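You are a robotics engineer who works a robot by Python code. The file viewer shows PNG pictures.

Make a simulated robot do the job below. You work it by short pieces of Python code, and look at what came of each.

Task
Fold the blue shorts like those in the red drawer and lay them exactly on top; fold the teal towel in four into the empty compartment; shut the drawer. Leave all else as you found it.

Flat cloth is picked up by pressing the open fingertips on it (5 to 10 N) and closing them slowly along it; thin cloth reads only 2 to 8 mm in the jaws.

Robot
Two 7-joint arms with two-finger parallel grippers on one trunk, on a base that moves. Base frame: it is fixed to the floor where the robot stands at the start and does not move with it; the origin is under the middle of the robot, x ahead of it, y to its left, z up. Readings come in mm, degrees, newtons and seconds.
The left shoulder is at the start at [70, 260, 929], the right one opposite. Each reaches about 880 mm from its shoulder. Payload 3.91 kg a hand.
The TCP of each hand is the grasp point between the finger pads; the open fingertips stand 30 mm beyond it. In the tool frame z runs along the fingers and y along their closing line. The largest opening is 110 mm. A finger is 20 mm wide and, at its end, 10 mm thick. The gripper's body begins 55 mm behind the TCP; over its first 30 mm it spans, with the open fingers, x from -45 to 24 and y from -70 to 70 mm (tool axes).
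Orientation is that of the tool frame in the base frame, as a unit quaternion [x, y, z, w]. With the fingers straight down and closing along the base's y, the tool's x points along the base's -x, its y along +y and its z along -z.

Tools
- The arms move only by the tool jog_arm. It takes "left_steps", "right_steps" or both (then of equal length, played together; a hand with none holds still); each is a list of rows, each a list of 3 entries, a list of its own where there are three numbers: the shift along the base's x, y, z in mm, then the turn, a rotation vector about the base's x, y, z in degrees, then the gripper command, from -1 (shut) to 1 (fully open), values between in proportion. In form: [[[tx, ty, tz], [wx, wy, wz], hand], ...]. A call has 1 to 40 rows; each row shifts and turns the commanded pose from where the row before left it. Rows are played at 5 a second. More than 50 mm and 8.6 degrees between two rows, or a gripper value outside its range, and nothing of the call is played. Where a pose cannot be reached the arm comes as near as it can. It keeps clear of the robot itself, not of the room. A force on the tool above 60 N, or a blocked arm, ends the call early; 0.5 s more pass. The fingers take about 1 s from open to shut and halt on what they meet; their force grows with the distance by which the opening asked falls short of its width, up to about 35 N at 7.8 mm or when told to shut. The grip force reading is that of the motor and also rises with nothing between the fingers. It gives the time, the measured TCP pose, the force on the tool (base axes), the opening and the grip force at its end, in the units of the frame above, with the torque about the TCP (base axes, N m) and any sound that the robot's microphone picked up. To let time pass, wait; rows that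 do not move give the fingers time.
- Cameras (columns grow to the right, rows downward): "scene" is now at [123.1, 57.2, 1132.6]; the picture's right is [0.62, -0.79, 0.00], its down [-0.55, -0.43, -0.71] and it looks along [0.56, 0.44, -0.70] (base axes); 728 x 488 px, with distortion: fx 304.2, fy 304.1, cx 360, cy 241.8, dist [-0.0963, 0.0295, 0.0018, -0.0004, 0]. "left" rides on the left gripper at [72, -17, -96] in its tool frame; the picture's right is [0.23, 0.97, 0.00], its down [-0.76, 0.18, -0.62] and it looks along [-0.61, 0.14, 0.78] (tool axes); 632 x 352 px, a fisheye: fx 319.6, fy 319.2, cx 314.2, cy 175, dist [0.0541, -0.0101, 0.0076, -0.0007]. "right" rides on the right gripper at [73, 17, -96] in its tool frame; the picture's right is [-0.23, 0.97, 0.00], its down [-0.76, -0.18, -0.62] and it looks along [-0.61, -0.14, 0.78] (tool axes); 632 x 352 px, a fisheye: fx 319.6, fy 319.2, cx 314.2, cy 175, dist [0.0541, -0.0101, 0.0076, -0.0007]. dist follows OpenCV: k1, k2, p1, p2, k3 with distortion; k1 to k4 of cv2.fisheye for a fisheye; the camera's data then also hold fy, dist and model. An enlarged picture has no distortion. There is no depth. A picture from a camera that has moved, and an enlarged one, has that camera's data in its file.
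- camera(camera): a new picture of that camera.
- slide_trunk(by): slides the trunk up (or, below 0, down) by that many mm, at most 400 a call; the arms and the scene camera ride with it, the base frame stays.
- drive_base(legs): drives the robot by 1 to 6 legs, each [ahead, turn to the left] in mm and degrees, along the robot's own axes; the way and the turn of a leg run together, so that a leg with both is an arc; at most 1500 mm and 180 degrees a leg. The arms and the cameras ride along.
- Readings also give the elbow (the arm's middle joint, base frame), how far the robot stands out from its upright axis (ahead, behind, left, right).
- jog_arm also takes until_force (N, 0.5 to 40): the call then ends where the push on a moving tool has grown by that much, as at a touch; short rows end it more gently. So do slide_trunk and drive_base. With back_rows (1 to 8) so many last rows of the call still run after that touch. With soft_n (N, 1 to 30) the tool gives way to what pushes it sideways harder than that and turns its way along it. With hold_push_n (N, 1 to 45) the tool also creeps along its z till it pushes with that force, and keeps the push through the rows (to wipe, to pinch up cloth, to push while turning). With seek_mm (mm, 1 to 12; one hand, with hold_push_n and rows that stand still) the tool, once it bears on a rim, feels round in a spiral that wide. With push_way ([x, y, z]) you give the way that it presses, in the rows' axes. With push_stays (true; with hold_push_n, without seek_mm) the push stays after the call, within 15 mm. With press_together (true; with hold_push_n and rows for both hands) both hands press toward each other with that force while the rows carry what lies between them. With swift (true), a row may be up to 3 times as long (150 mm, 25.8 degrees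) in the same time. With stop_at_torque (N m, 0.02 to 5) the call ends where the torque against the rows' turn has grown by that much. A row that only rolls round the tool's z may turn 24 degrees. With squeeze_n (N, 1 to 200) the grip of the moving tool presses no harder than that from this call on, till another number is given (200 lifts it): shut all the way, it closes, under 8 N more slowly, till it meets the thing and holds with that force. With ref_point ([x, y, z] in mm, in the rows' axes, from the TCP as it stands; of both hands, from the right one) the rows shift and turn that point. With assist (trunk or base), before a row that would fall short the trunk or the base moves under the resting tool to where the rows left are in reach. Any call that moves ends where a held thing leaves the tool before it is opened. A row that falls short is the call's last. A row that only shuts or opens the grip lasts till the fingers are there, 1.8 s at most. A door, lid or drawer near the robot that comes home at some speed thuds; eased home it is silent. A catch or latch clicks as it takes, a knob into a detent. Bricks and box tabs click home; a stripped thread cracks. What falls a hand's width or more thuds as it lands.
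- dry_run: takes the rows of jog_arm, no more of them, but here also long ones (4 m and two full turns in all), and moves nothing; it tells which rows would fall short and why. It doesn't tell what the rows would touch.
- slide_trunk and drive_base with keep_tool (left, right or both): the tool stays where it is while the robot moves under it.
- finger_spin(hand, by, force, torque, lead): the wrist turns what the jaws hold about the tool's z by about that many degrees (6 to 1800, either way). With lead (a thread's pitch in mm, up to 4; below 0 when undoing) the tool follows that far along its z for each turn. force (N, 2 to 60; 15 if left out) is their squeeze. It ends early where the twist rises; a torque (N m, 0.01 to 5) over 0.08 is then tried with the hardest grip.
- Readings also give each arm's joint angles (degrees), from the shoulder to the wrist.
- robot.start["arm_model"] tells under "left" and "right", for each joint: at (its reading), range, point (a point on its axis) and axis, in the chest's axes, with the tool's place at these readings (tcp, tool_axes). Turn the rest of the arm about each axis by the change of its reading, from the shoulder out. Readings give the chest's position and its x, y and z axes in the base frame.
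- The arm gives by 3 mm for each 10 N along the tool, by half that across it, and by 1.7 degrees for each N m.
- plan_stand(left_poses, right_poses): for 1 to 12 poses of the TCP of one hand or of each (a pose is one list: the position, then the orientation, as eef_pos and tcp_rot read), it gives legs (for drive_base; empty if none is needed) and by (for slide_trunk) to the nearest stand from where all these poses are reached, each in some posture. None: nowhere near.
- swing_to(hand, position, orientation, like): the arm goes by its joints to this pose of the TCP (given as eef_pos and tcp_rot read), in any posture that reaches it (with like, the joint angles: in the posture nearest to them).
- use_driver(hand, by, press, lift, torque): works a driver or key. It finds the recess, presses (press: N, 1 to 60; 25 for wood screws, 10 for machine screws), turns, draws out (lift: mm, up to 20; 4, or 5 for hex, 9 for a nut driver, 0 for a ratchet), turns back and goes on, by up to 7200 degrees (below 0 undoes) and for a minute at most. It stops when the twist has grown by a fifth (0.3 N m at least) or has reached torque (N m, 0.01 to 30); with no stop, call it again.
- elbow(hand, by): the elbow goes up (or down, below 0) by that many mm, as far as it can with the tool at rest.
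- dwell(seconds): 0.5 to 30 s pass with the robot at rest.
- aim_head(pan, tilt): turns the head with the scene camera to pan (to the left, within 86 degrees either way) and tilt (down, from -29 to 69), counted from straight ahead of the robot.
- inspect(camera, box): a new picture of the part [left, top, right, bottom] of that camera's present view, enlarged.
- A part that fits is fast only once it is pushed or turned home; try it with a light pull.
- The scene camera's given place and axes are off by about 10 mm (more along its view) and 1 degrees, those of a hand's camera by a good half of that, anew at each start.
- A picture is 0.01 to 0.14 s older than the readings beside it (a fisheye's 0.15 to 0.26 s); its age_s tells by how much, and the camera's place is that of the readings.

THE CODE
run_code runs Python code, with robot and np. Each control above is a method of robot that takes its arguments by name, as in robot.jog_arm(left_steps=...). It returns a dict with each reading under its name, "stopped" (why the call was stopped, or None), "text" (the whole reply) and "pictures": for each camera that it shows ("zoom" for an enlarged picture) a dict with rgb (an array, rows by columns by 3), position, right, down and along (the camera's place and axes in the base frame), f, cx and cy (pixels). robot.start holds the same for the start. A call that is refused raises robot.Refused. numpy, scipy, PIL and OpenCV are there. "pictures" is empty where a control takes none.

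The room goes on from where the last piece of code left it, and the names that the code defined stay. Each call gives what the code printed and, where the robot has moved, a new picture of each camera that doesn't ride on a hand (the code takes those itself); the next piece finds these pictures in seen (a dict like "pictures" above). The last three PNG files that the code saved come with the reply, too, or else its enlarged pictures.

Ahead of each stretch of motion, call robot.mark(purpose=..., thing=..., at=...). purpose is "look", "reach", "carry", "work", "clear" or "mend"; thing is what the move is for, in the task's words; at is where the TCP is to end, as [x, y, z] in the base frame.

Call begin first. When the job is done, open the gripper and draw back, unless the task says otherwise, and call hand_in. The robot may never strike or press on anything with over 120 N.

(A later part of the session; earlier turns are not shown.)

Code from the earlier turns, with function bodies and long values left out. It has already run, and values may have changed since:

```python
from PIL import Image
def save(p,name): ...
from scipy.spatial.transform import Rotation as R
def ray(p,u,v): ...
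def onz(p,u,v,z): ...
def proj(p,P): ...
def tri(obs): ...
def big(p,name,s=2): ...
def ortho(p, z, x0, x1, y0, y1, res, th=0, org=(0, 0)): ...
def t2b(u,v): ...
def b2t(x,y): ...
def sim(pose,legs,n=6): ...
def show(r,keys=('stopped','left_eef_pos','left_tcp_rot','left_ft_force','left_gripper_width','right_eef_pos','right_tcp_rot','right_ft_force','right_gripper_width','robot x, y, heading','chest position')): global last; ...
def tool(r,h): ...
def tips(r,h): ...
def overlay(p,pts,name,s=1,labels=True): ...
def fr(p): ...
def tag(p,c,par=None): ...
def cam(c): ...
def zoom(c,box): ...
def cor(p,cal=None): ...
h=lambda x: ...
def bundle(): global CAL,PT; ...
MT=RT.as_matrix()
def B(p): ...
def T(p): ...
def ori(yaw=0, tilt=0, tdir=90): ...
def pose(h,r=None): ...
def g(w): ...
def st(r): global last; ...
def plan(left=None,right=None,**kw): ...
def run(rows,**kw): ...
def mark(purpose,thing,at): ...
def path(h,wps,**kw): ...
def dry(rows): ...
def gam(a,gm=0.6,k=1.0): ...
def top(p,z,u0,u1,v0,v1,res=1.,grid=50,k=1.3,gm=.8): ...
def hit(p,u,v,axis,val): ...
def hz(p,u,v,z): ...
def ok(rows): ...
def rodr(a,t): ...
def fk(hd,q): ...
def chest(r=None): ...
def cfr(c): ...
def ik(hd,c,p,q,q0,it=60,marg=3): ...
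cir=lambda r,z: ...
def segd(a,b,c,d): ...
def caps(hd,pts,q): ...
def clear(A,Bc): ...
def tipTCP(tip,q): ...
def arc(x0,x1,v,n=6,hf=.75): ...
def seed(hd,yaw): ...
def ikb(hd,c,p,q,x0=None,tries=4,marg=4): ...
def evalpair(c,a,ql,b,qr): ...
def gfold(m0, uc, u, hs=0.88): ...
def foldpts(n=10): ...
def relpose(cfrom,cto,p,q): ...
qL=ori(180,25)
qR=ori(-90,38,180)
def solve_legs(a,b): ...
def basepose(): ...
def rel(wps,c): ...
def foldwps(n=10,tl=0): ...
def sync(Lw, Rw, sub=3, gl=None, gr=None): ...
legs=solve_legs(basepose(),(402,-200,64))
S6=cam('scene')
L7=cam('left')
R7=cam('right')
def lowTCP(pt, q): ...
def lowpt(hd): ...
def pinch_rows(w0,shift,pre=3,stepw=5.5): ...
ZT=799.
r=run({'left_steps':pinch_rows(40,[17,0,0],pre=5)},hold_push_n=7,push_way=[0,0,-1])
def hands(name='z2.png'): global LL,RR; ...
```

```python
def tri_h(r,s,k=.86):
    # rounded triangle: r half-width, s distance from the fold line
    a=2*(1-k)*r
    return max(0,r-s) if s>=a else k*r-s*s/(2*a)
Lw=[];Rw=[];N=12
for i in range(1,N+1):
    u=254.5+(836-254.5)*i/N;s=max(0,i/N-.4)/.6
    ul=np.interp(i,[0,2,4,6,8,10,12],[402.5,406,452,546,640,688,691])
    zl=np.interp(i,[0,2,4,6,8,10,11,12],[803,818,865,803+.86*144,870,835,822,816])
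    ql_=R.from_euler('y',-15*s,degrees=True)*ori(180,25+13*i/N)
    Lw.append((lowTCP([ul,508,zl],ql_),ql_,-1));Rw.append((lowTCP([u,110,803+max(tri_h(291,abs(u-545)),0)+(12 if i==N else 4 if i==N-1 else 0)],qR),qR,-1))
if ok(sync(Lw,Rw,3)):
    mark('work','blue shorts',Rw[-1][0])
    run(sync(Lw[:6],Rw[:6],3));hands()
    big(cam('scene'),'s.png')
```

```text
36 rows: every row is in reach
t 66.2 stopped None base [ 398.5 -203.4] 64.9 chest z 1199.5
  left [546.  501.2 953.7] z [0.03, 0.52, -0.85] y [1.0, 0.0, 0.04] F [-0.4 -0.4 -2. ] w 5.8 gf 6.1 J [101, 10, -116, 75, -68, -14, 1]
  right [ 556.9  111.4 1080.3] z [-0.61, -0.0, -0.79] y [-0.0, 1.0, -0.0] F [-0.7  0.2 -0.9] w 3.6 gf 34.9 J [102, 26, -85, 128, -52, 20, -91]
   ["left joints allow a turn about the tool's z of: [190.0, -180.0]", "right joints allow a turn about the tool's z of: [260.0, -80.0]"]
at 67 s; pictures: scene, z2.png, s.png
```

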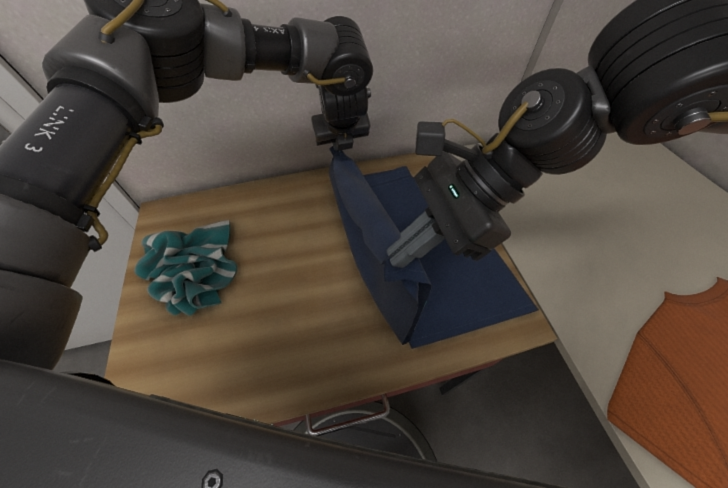

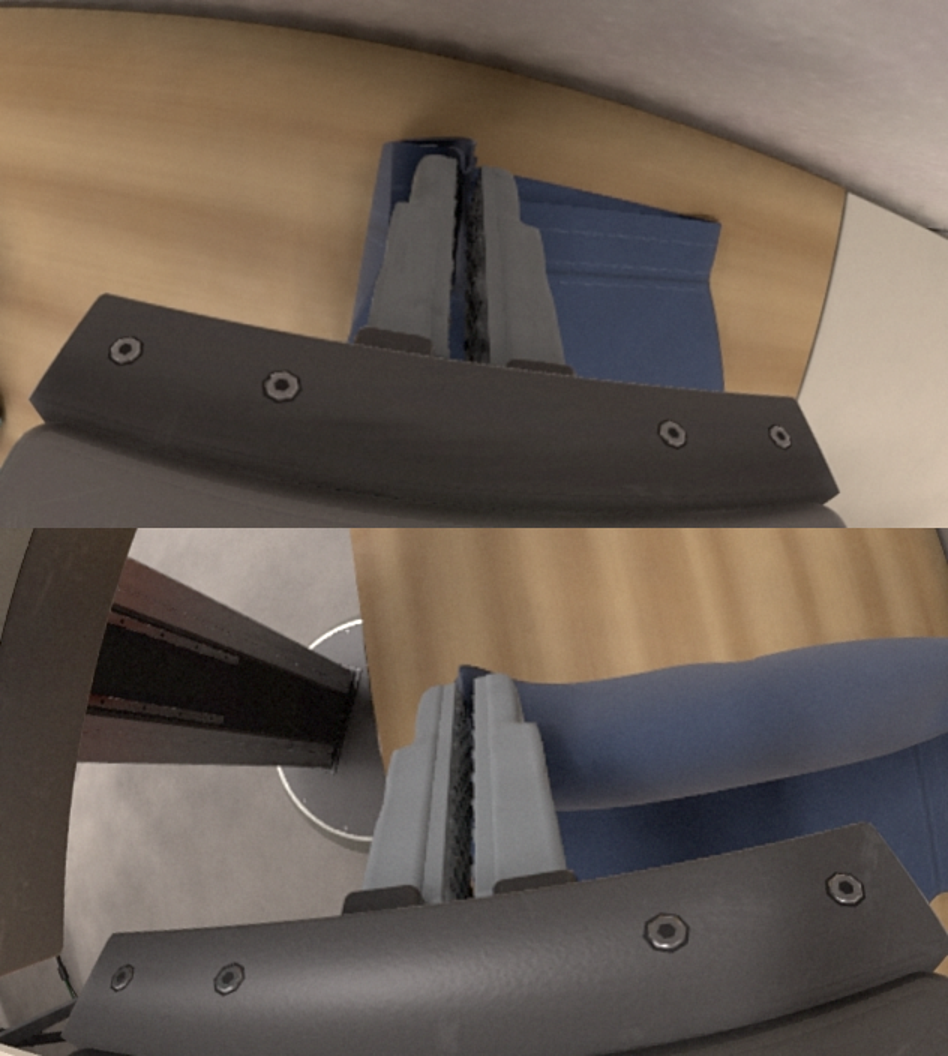

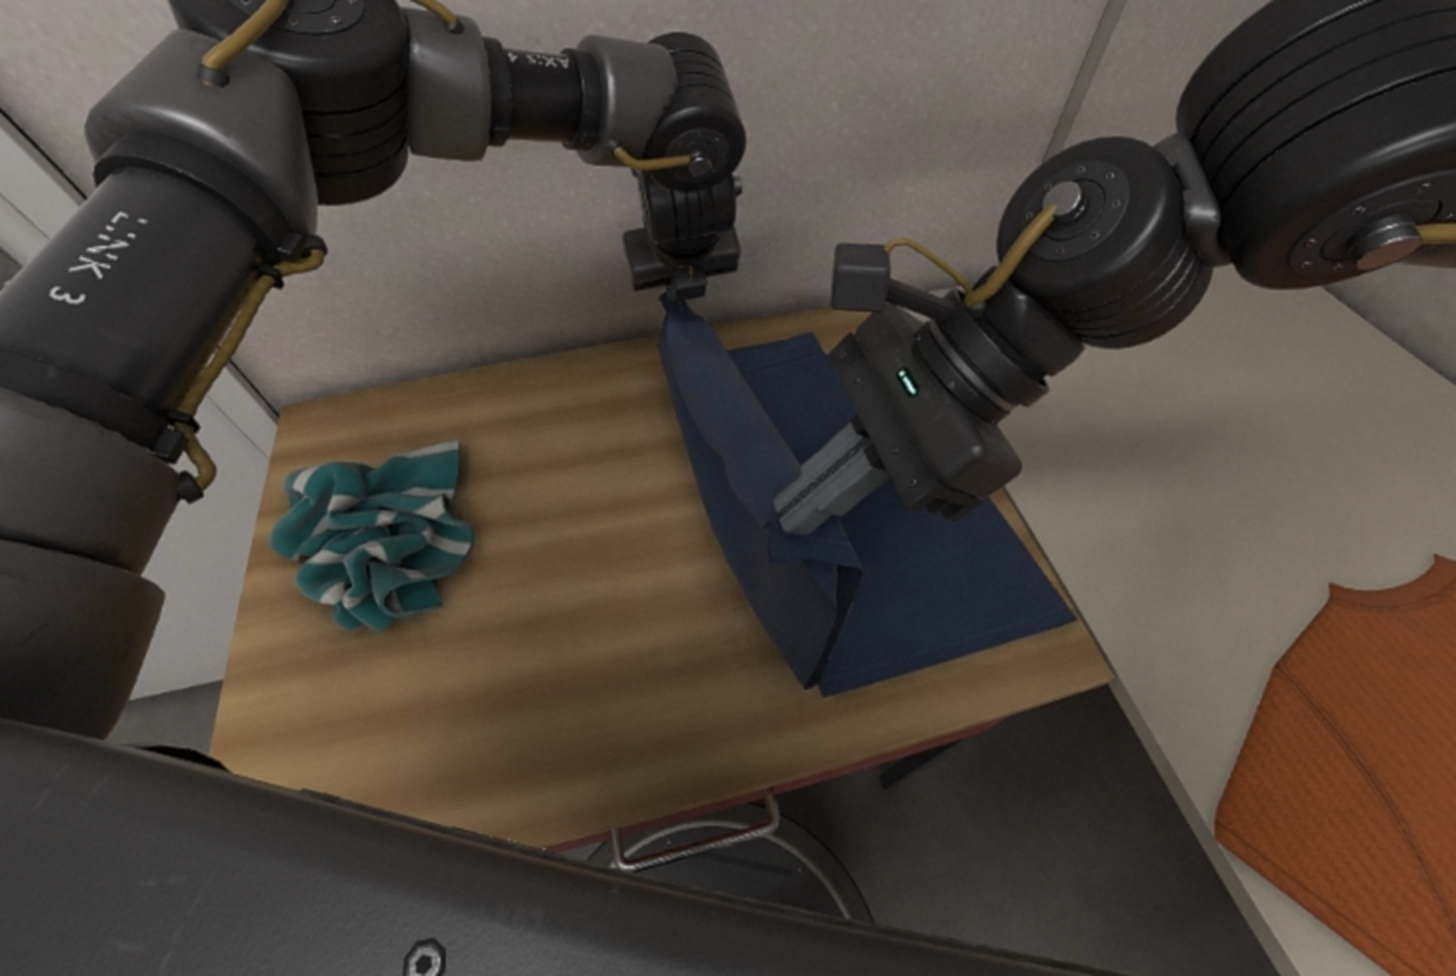

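```python
run(sync(Lw[6:],Rw[6:],3));hands()
print(lowpt('left'),lowpt('right'))
S=cam('scene');Image.fromarray(top(S,805,450,920,0,600,0.6,k=1.8)).save('z1.png')
```

```text
t 71.3 stopped None base [ 398.5 -203.4] 64.9 chest z 1199.0
  left [683.1 496.8 845.5] z [0.21, 0.61, -0.76] y [0.97, -0.0, 0.26] F [ 0.5 -0.6 -0.5] w 6.0 gf 5.9 J [84, -8, -120, 45, -47, -21, -3]
  right [846.7 110.5 845.7] z [-0.62, 0.0, -0.79] y [-0.0, 1.0, 0.01] F [-2.9  2.   1.6] w 3.6 gf 35.2 J [84, 49, -109, 92, -54, 31, -159]
   ["left joints allow a turn about the tool's z of: [190.0, -320.0]", "right joints allow a turn about the tool's z of: [340.0, -20.0]"]
[691.  507.3 816.7] [836.  110.7 815.9]
at 71 s; pictures: scene, z2.png, z1.png
```

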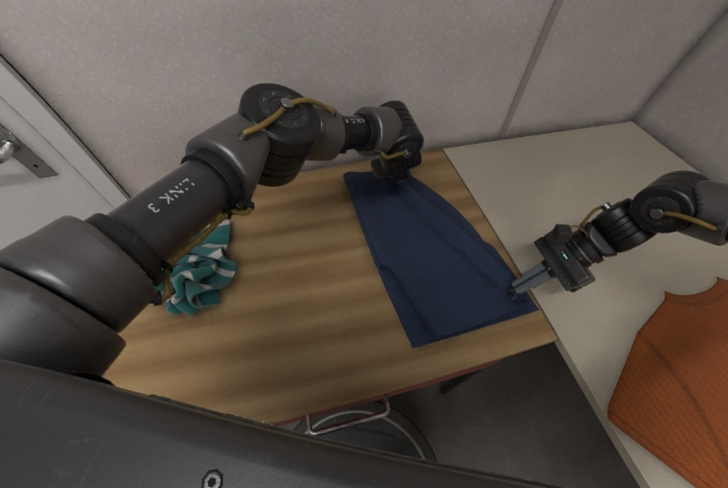

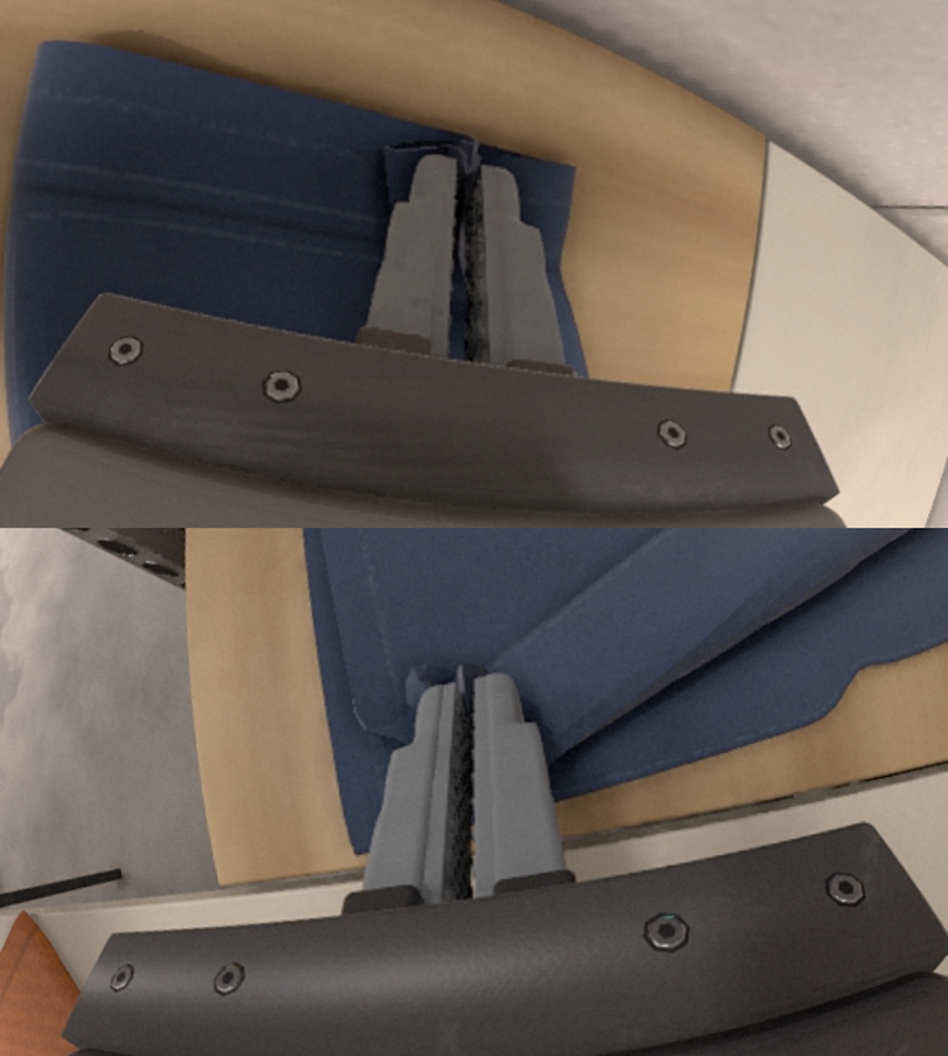

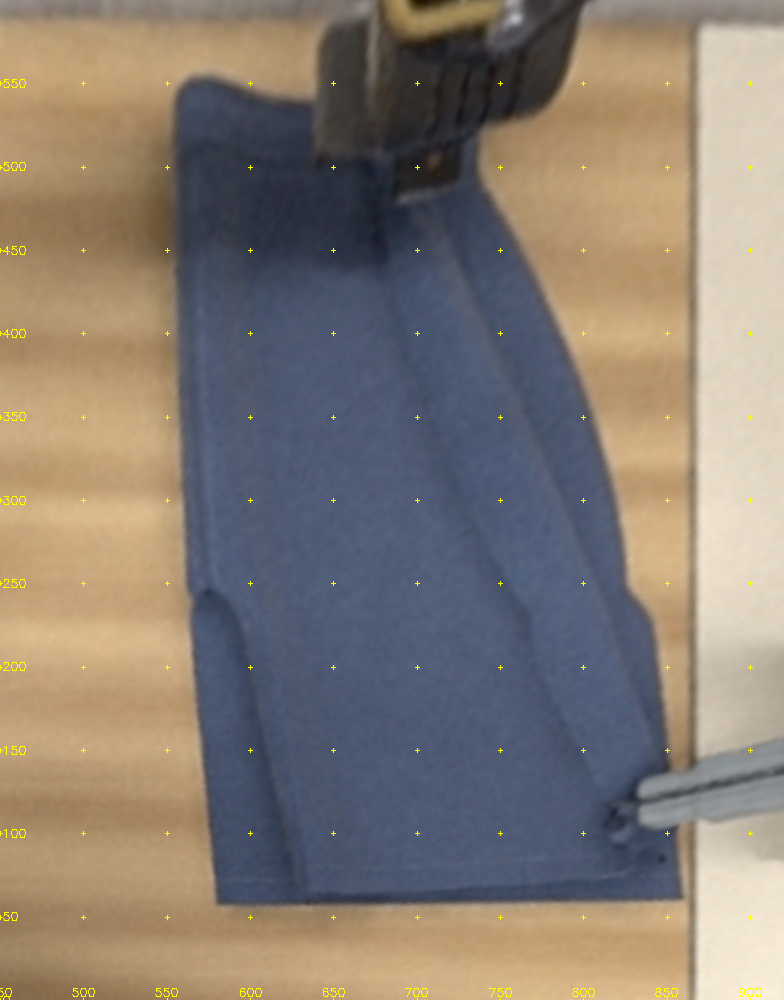

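```python
def qlf(s): return R.from_euler('y',-15*max(0,s-.4)/.6,degrees=True)*ori(180,25+13*s)
Lp=[(680,835,.9),(630,872,.75),(575,912,.6),(540,930,.5),(560,915,.55),(605,878,.7),(645,842,.85),(668,822,.9)]
Rp_=[(760,885),(670,965),(580,1035),(515,1058),(550,1018),(630,945),(710,872),(768,824)]
Lw=[(lowTCP([u,508,z],qlf(s)),qlf(s),-1) for u,z,s in Lp];Rw=[(lowTCP([u,106,z],qR),qR,-1) for u,z in Rp_]
rows=sync(Lw,Rw,[4,4,4,4,4,4,4,4])
if ok(rows):
    mark('mend','blue shorts',Rw[-1][0])
    run(rows);hands()
    S=cam('scene');Image.fromarray(top(S,805,450,920,0,600,0.6,k=1.8)).save('z1.png')
```

```text
32 rows: every row is in reach
t 78.2 stopped None base [ 398.5 -203.4] 64.9 chest z 1197.6
  left [662.1 498.4 850.9] z [0.17, 0.6, -0.78] y [0.98, -0.0, 0.21] F [-0.6 -0.1 -1.8] w 5.6 gf 6.3 J [86, -5, -118, 49, -51, -21, -3]
  right [779.1 105.4 853.8] z [-0.62, -0.0, -0.79] y [0.0, 1.0, -0.0] F [-1.4  0.1 -0.1] w 3.6 gf 35.2 J [82, 48, -104, 104, -52, 23, -147]
   ["left joints allow a turn about the tool's z of: [190.0, -330.0]", "right joints allow a turn about the tool's z of: [320.0, -30.0]"]
at 78 s; pictures: scene, z2.png, z1.png
```

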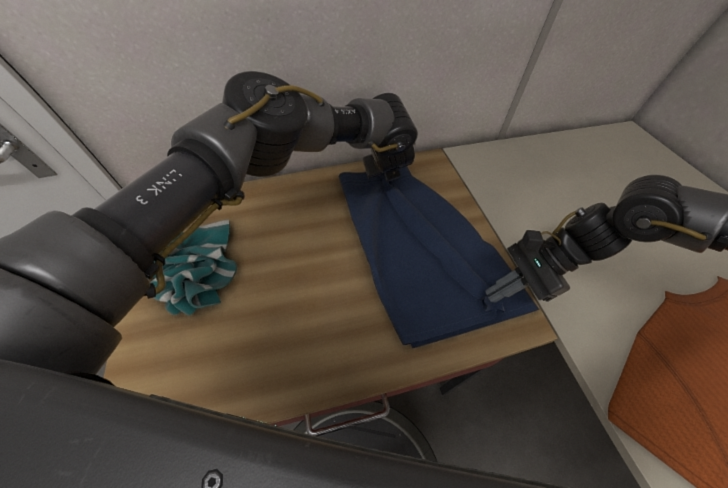

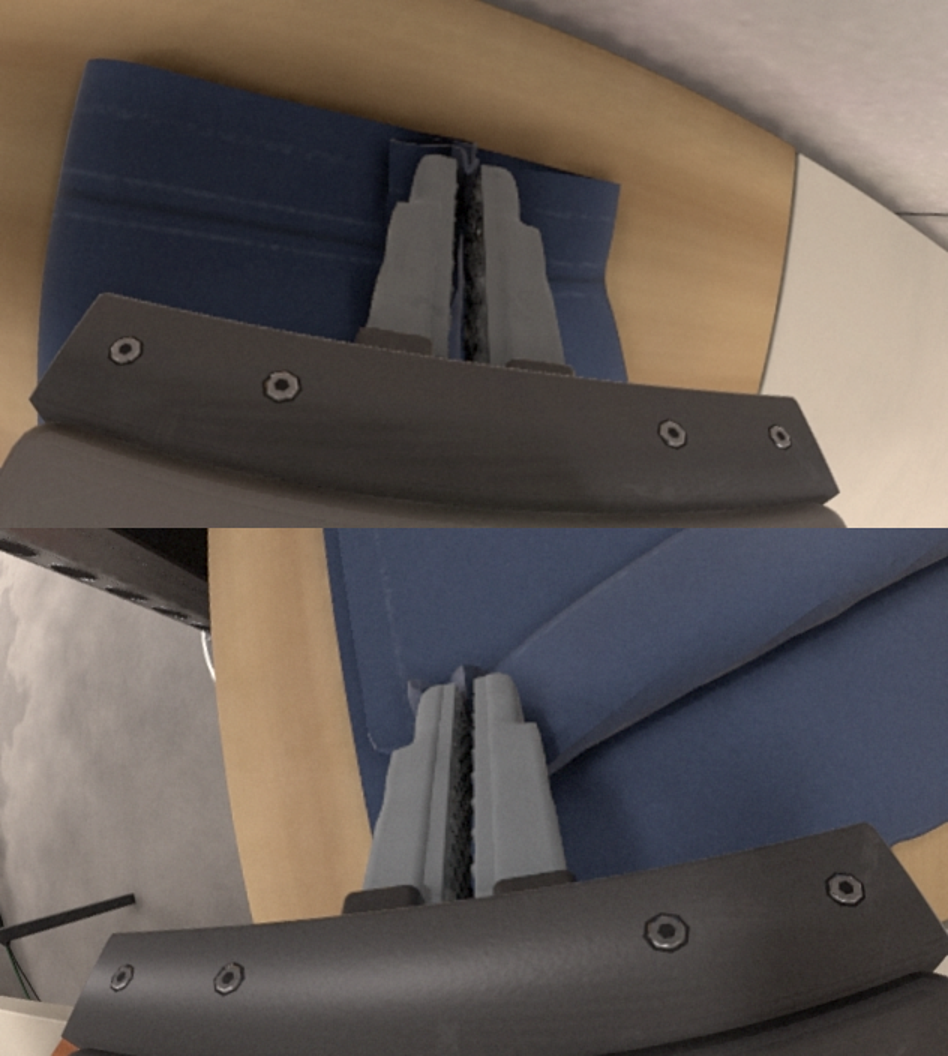

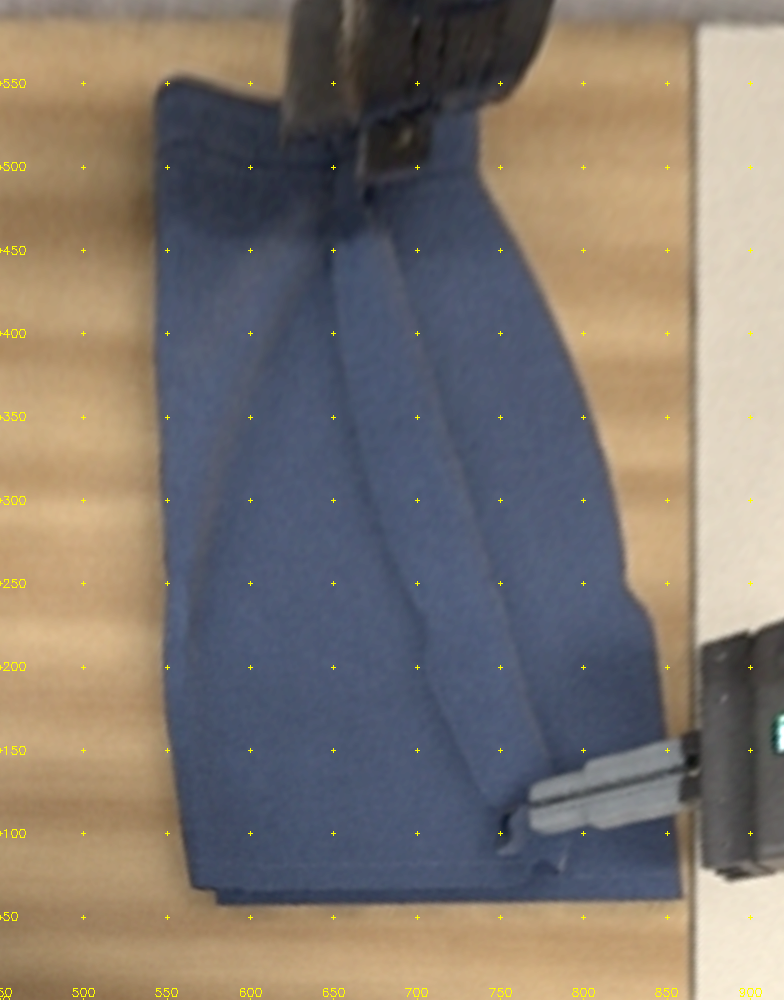

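```python
mark('work','blue shorts',lowTCP([785,100,815],qR))
run(sync([(lowTCP([678,508,815],qlf(.9)),qlf(.9),-1)],[(lowTCP([785,100,815],qR),qR,-1)],4));hands()
def topview(name='z1.png',box=(450,920,0,600),z=805,res=.6,k=1.8):
    global S,SZ
    S=cam('scene');u0,u1,v0,v1=box
    q=proj(cor(S),[B([u,v,z]) for u in(u0,u1) for v in(v0,v1)]);lo=np.maximum(q.min(0),0);hi=np.minimum(q.max(0),[727,487])
    try: SZ=zoom('scene',[lo[0],lo[1],hi[0],hi[1]])
    except Exception as e: SZ=S
    Image.fromarray(top(SZ,z,u0,u1,v0,v1,res,k=k)).save(name)
topview()
Image.fromarray(gam(SZ['rgb'],.8,1.8)).resize((1456,970),Image.BICUBIC).save('z3.png')
```

```text
t 79.6 stopped None base [ 398.5 -203.4] 64.9 chest z 1197.7
  left [670.5 497.7 844.8] z [0.17, 0.6, -0.78] y [0.98, 0.01, 0.22] F [-0.9 -0.8 -0.8] w 5.6 gf 5.3 J [85, -7, -118, 45, -50, -20, -4]
  right [795.  100.2 845.1] z [-0.62, 0.0, -0.79] y [0.0, 1.0, 0.0] F [-2.5  2.   1.8] w 3.6 gf 35.2 J [82, 49, -105, 102, -52, 24, -151]
   ["left joints allow a turn about the tool's z of: [190.0, -330.0]", "right joints allow a turn about the tool's z of: [330.0, -20.0]"]
at 80 s; pictures: scene, z2.png, z1.png, z3.png
```

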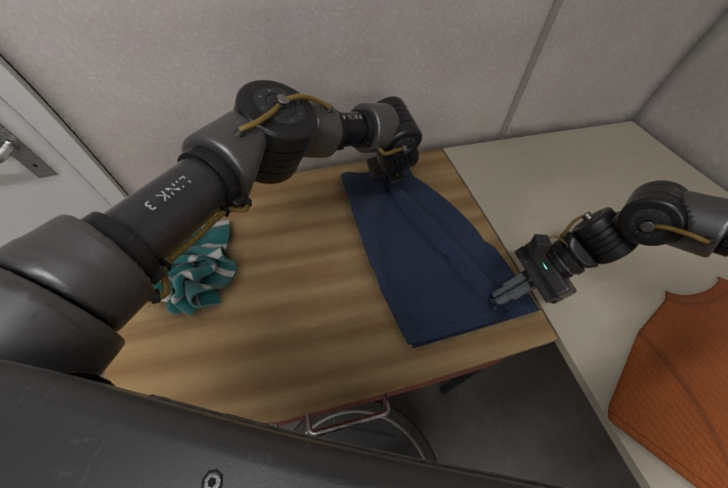

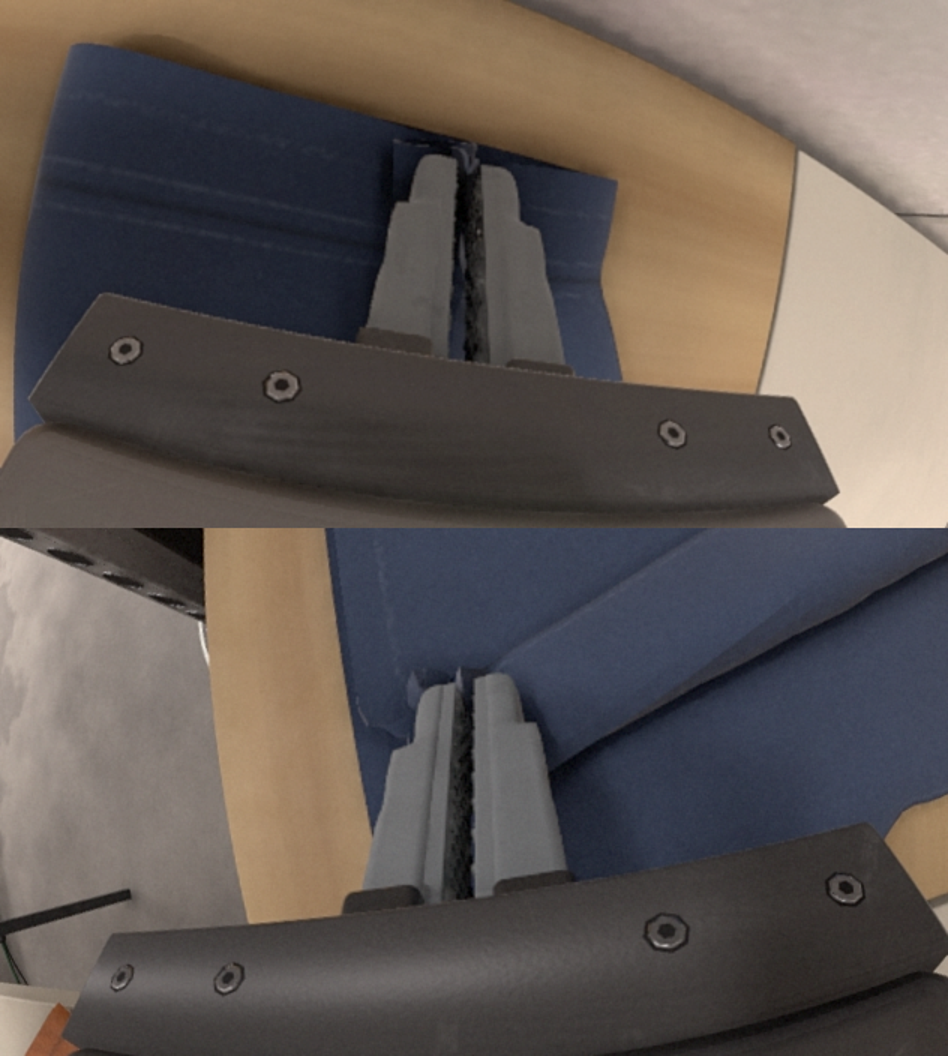

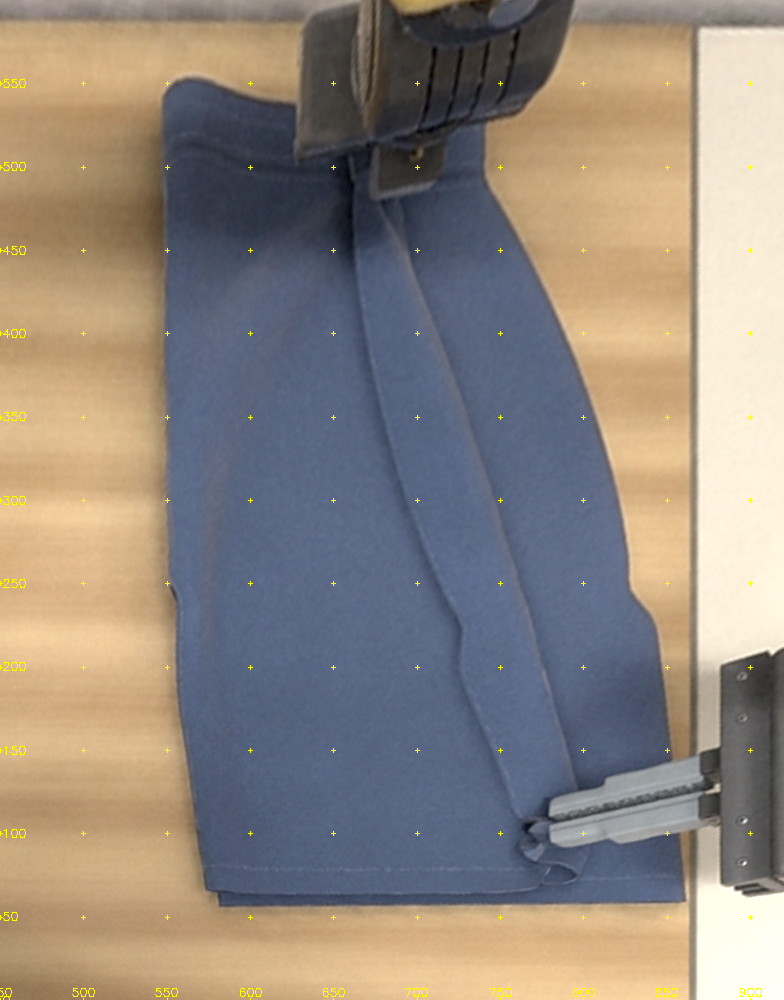

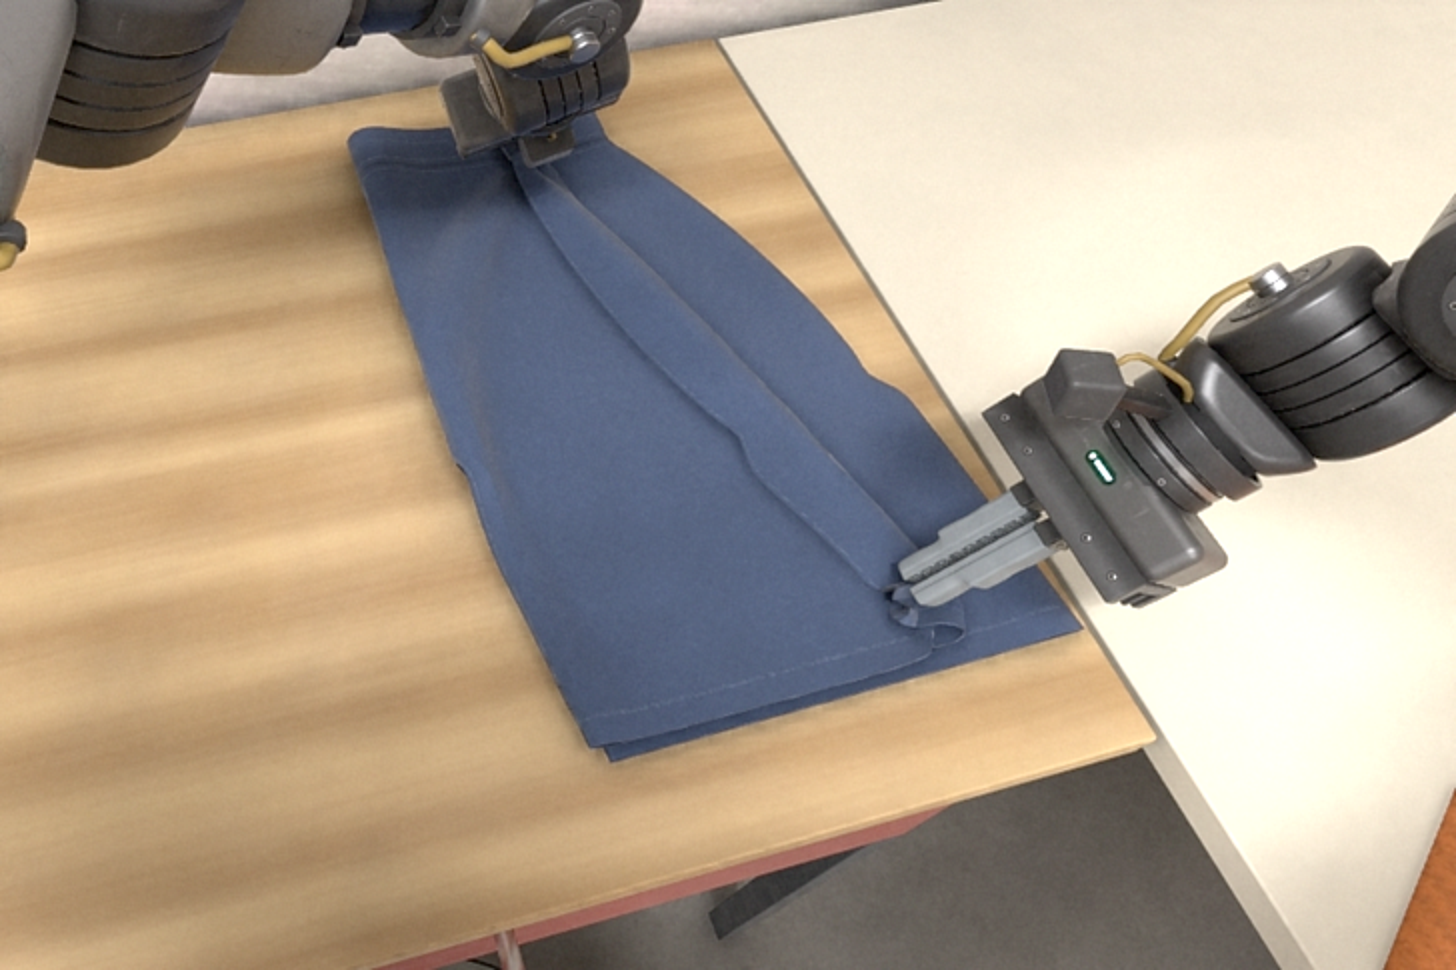

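```python
qe=qlf(1.0)
Lw=[(lowTCP([688,508,817],qlf(.9)),qlf(.9),g(28)),(lowTCP([725,505,818],qe),qe,g(30)),(lowTCP([715,470,900],qe),qe,g(36))]
Rw=[(lowTCP([787,100,820],qR),qR,g(36)),(lowTCP([812,100,850],qR),qR,g(40)),(lowTCP([850,110,910],qR),qR,g(40))]
rows=sync(Lw,Rw,[4,4,4])
if ok(rows):
    mark('clear','blue shorts',Rw[-1][0]);run(rows);hands();topview()
```

```text
12 rows: every row is in reach
t 83.1 stopped None base [ 398.5 -203.4] 64.9 chest z 1198.1
  left [707.7 460.3 928.4] z [0.21, 0.62, -0.76] y [0.97, -0.01, 0.26] F [-0.3  0.7 -1.9] w 34.8 gf 0.2 J [92, -8, -111, 54, -60, -24, 3]
  right [860.8 110.1 939. ] z [-0.61, -0.0, -0.79] y [0.0, 1.0, -0.0] F [-0.8 -0.4 -0.3] w 40.0 gf 0.1 J [95, 52, -106, 97, -63, 37, -155]
   ["left joints allow a turn about the tool's z of: [200.0, -330.0]", "right joints allow a turn about the tool's z of: [330.0, -20.0]"]
at 83 s; pictures: scene, z2.png, z1.png
```

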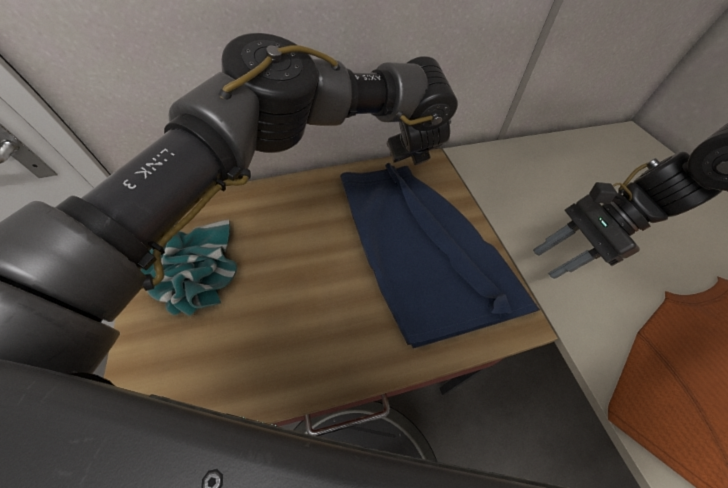

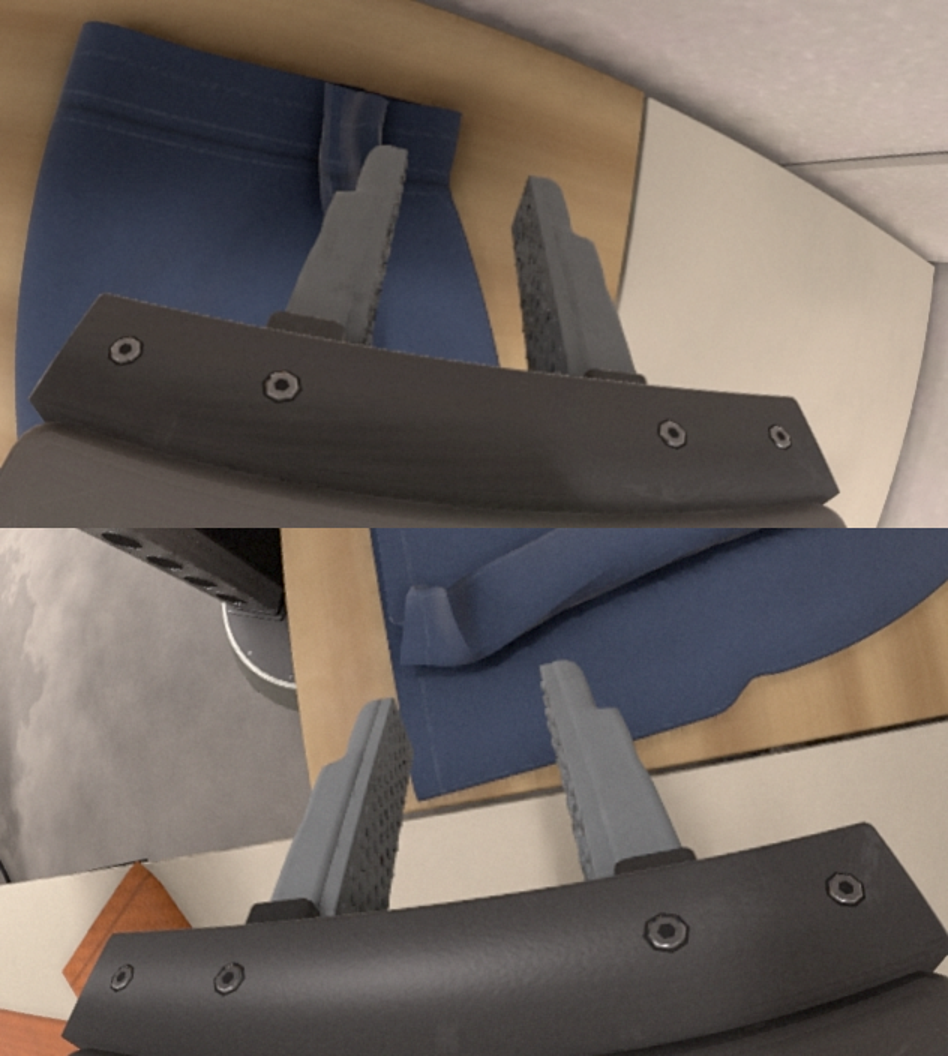

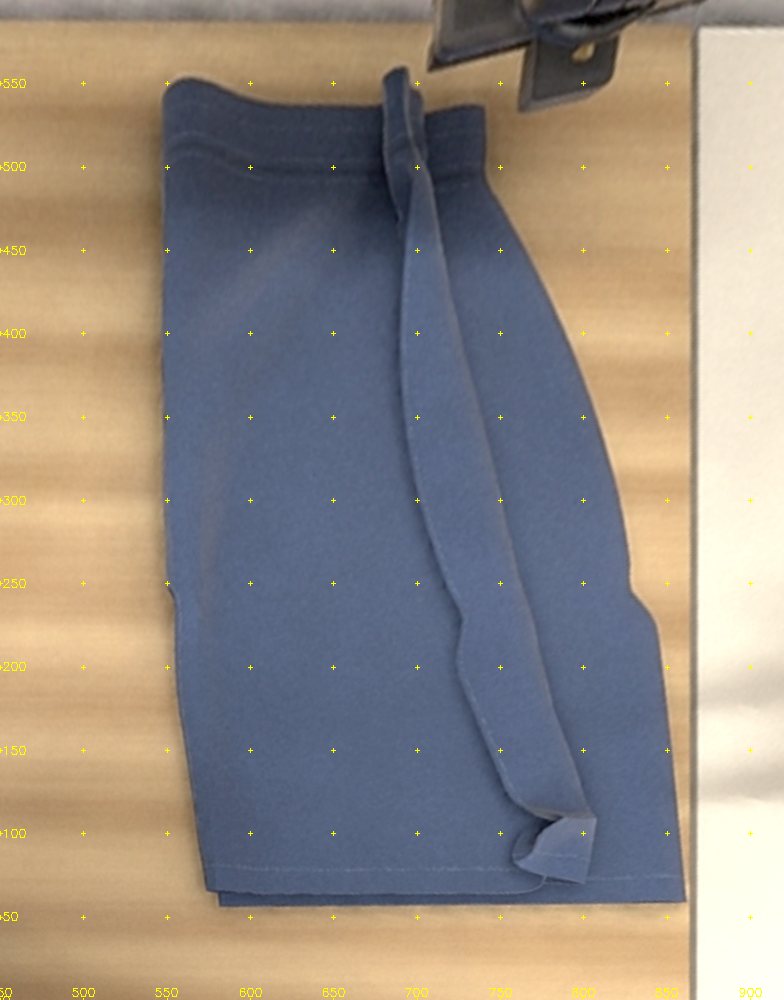

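```python
def zsave(c,box,name,k=2.0,gm=.8,s=2):
    z=zoom(c,box);a=gam(z['rgb'],gm,k);Image.fromarray(a).resize((int(a.shape[1]*s),int(a.shape[0]*s)),Image.BICUBIC).save(name);return z
Za=zsave('right',[250,0,420,120],'z1.png',s=1.6);Zb=zsave('left',[170,30,320,170],'z2.png',s=1.6);Zc=zsave('scene',[450,250,550,330],'z3.png',s=1.6)
```

```text
at 83 s; pictures: z1.png, z2.png, z3.png
```

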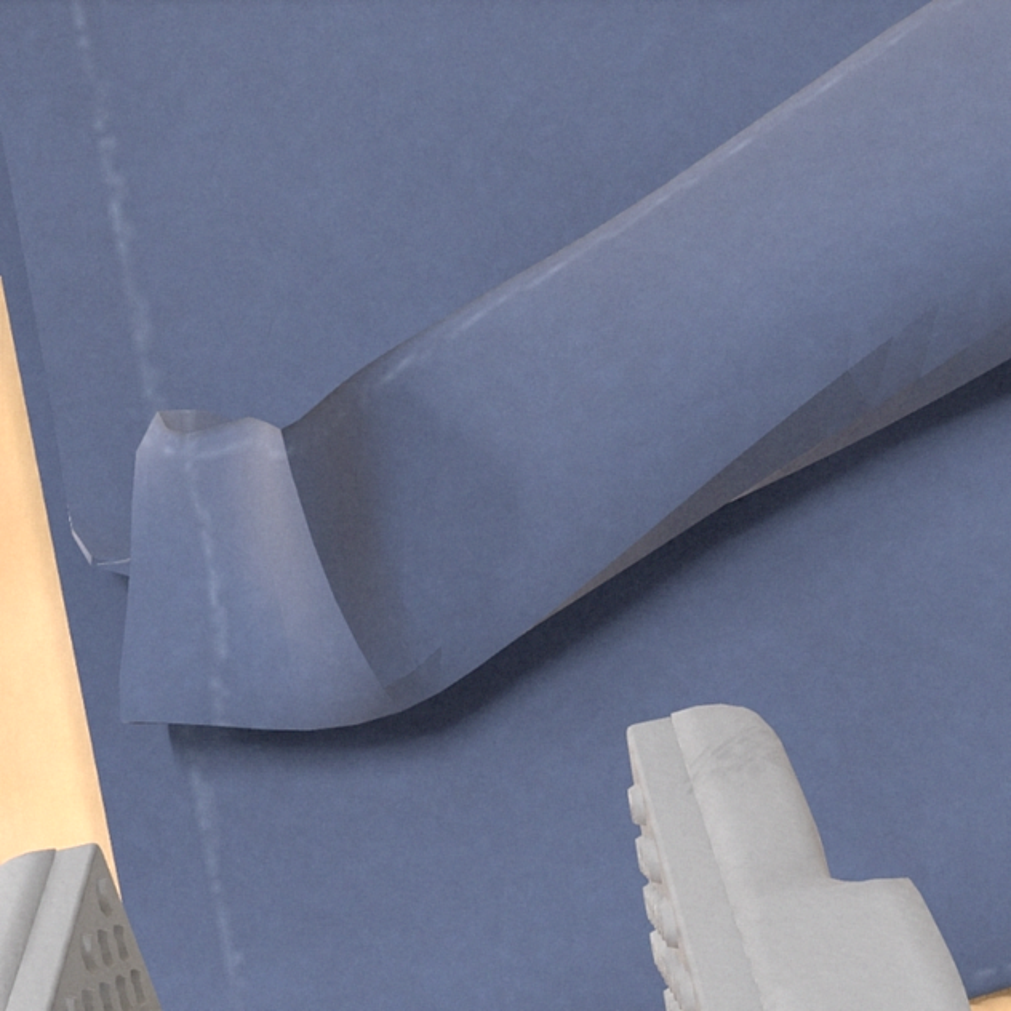

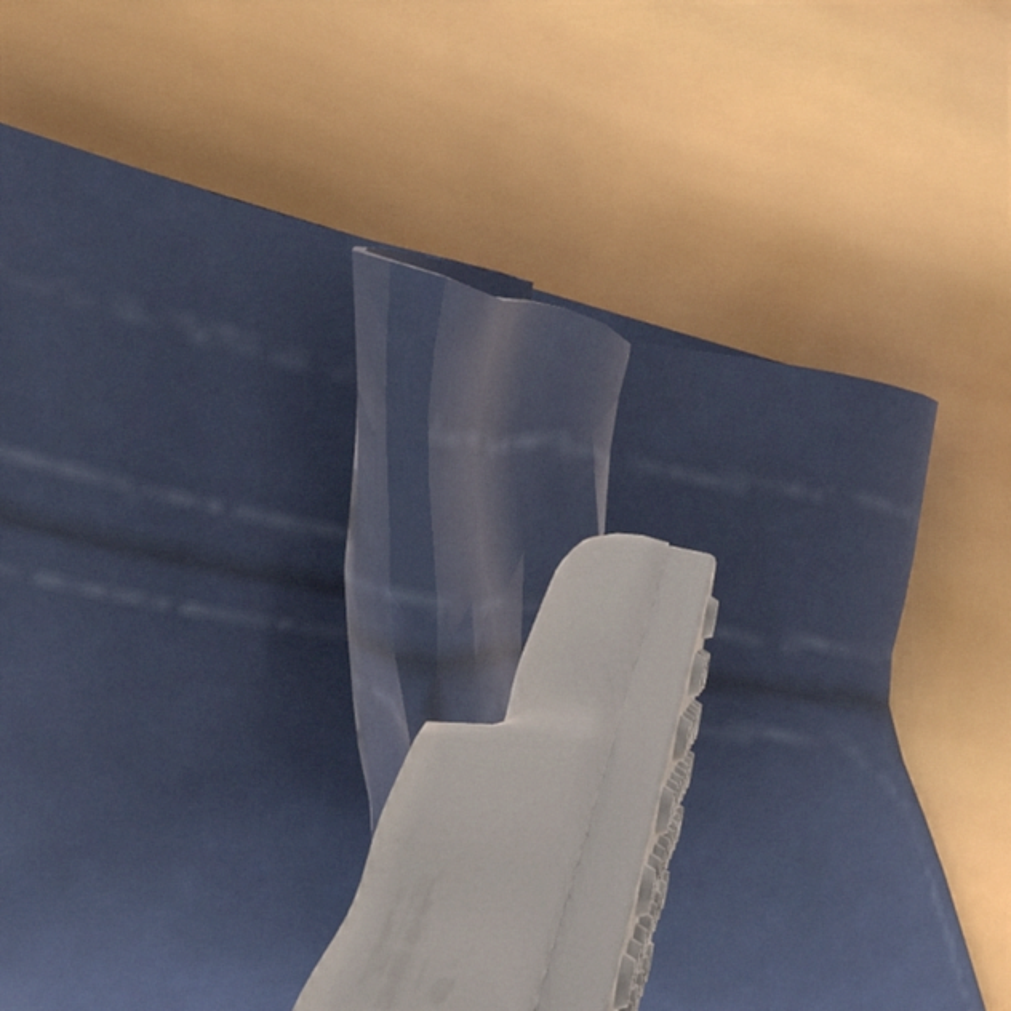

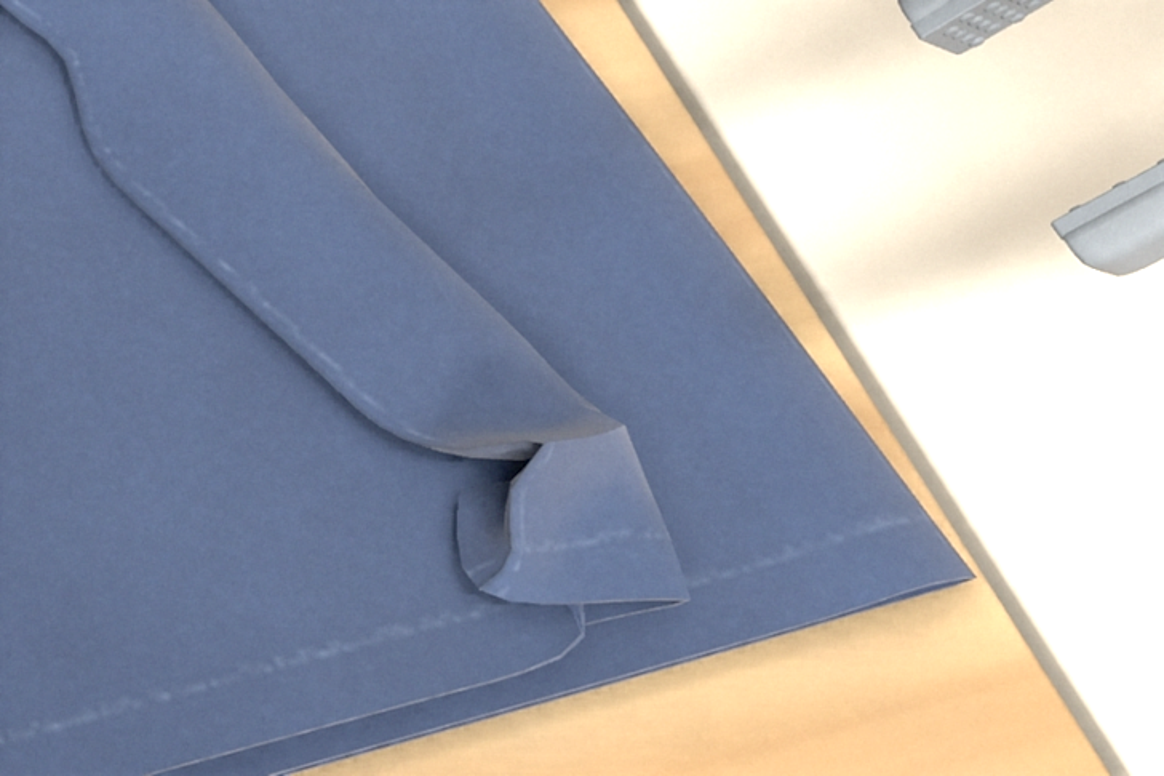

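```python
qS=ori(-98,15,172)
def qw(roll,t=38): return R.from_euler('y',-roll,degrees=True)*ori(180,t)
Lw=[(lowTCP([660,500,860],qw(10)),qw(10),g(0)),(lowTCP([652,505,830],qw(10)),qw(10),-1),(lowTCP([654,508,812],qw(12)),qw(12),-1),(lowTCP([700,508,812],qw(18)),qw(18),-1),(lowTCP([752,506,812],qw(24)),qw(24),-1),(lowTCP([745,480,880],qw(24)),qw(24),-1)]
Rw=[(lowTCP([745,145,880],qS),qS,1),(lowTCP([712,145,840],qS),qS,1),(lowTCP([712,145,809],qS),qS,1),(lowTCP([795,145,809],qS),qS,1),(lowTCP([880,145,809],qS),qS,1),(lowTCP([880,190,880],qS),qS,1)]
rows=sync(Lw,Rw,[4,2,3,5,5,3])
if ok(rows):
    mark('mend','blue shorts',Rw[-2][0]);run(rows);hands();topview()
```

```text
22 rows: every row is in reach
t 88.5 stopped None base [ 398.5 -203.4] 64.9 chest z 1198.9
  left [732.6 469.1 907. ] z [0.31, 0.62, -0.72] y [0.91, 0.0, 0.4] F [ 0.   0.5 -2.1] w 0.0 gf 25.1 J [89, -8, -113, 51, -49, -25, 3]
  right [877.  190.8 912.1] z [-0.25, 0.03, -0.97] y [0.14, 0.99, -0.0] F [-0.2 -0.  -0.1] w 109.8 gf 0.1 J [97, 37, -109, 88, -67, 18, -145]
   ["left joints allow a turn about the tool's z of: [200.0, -310.0]", "right joints allow a turn about the tool's z of: [320.0, -30.0]"]
at 88 s; pictures: scene, z2.png, z1.png
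```

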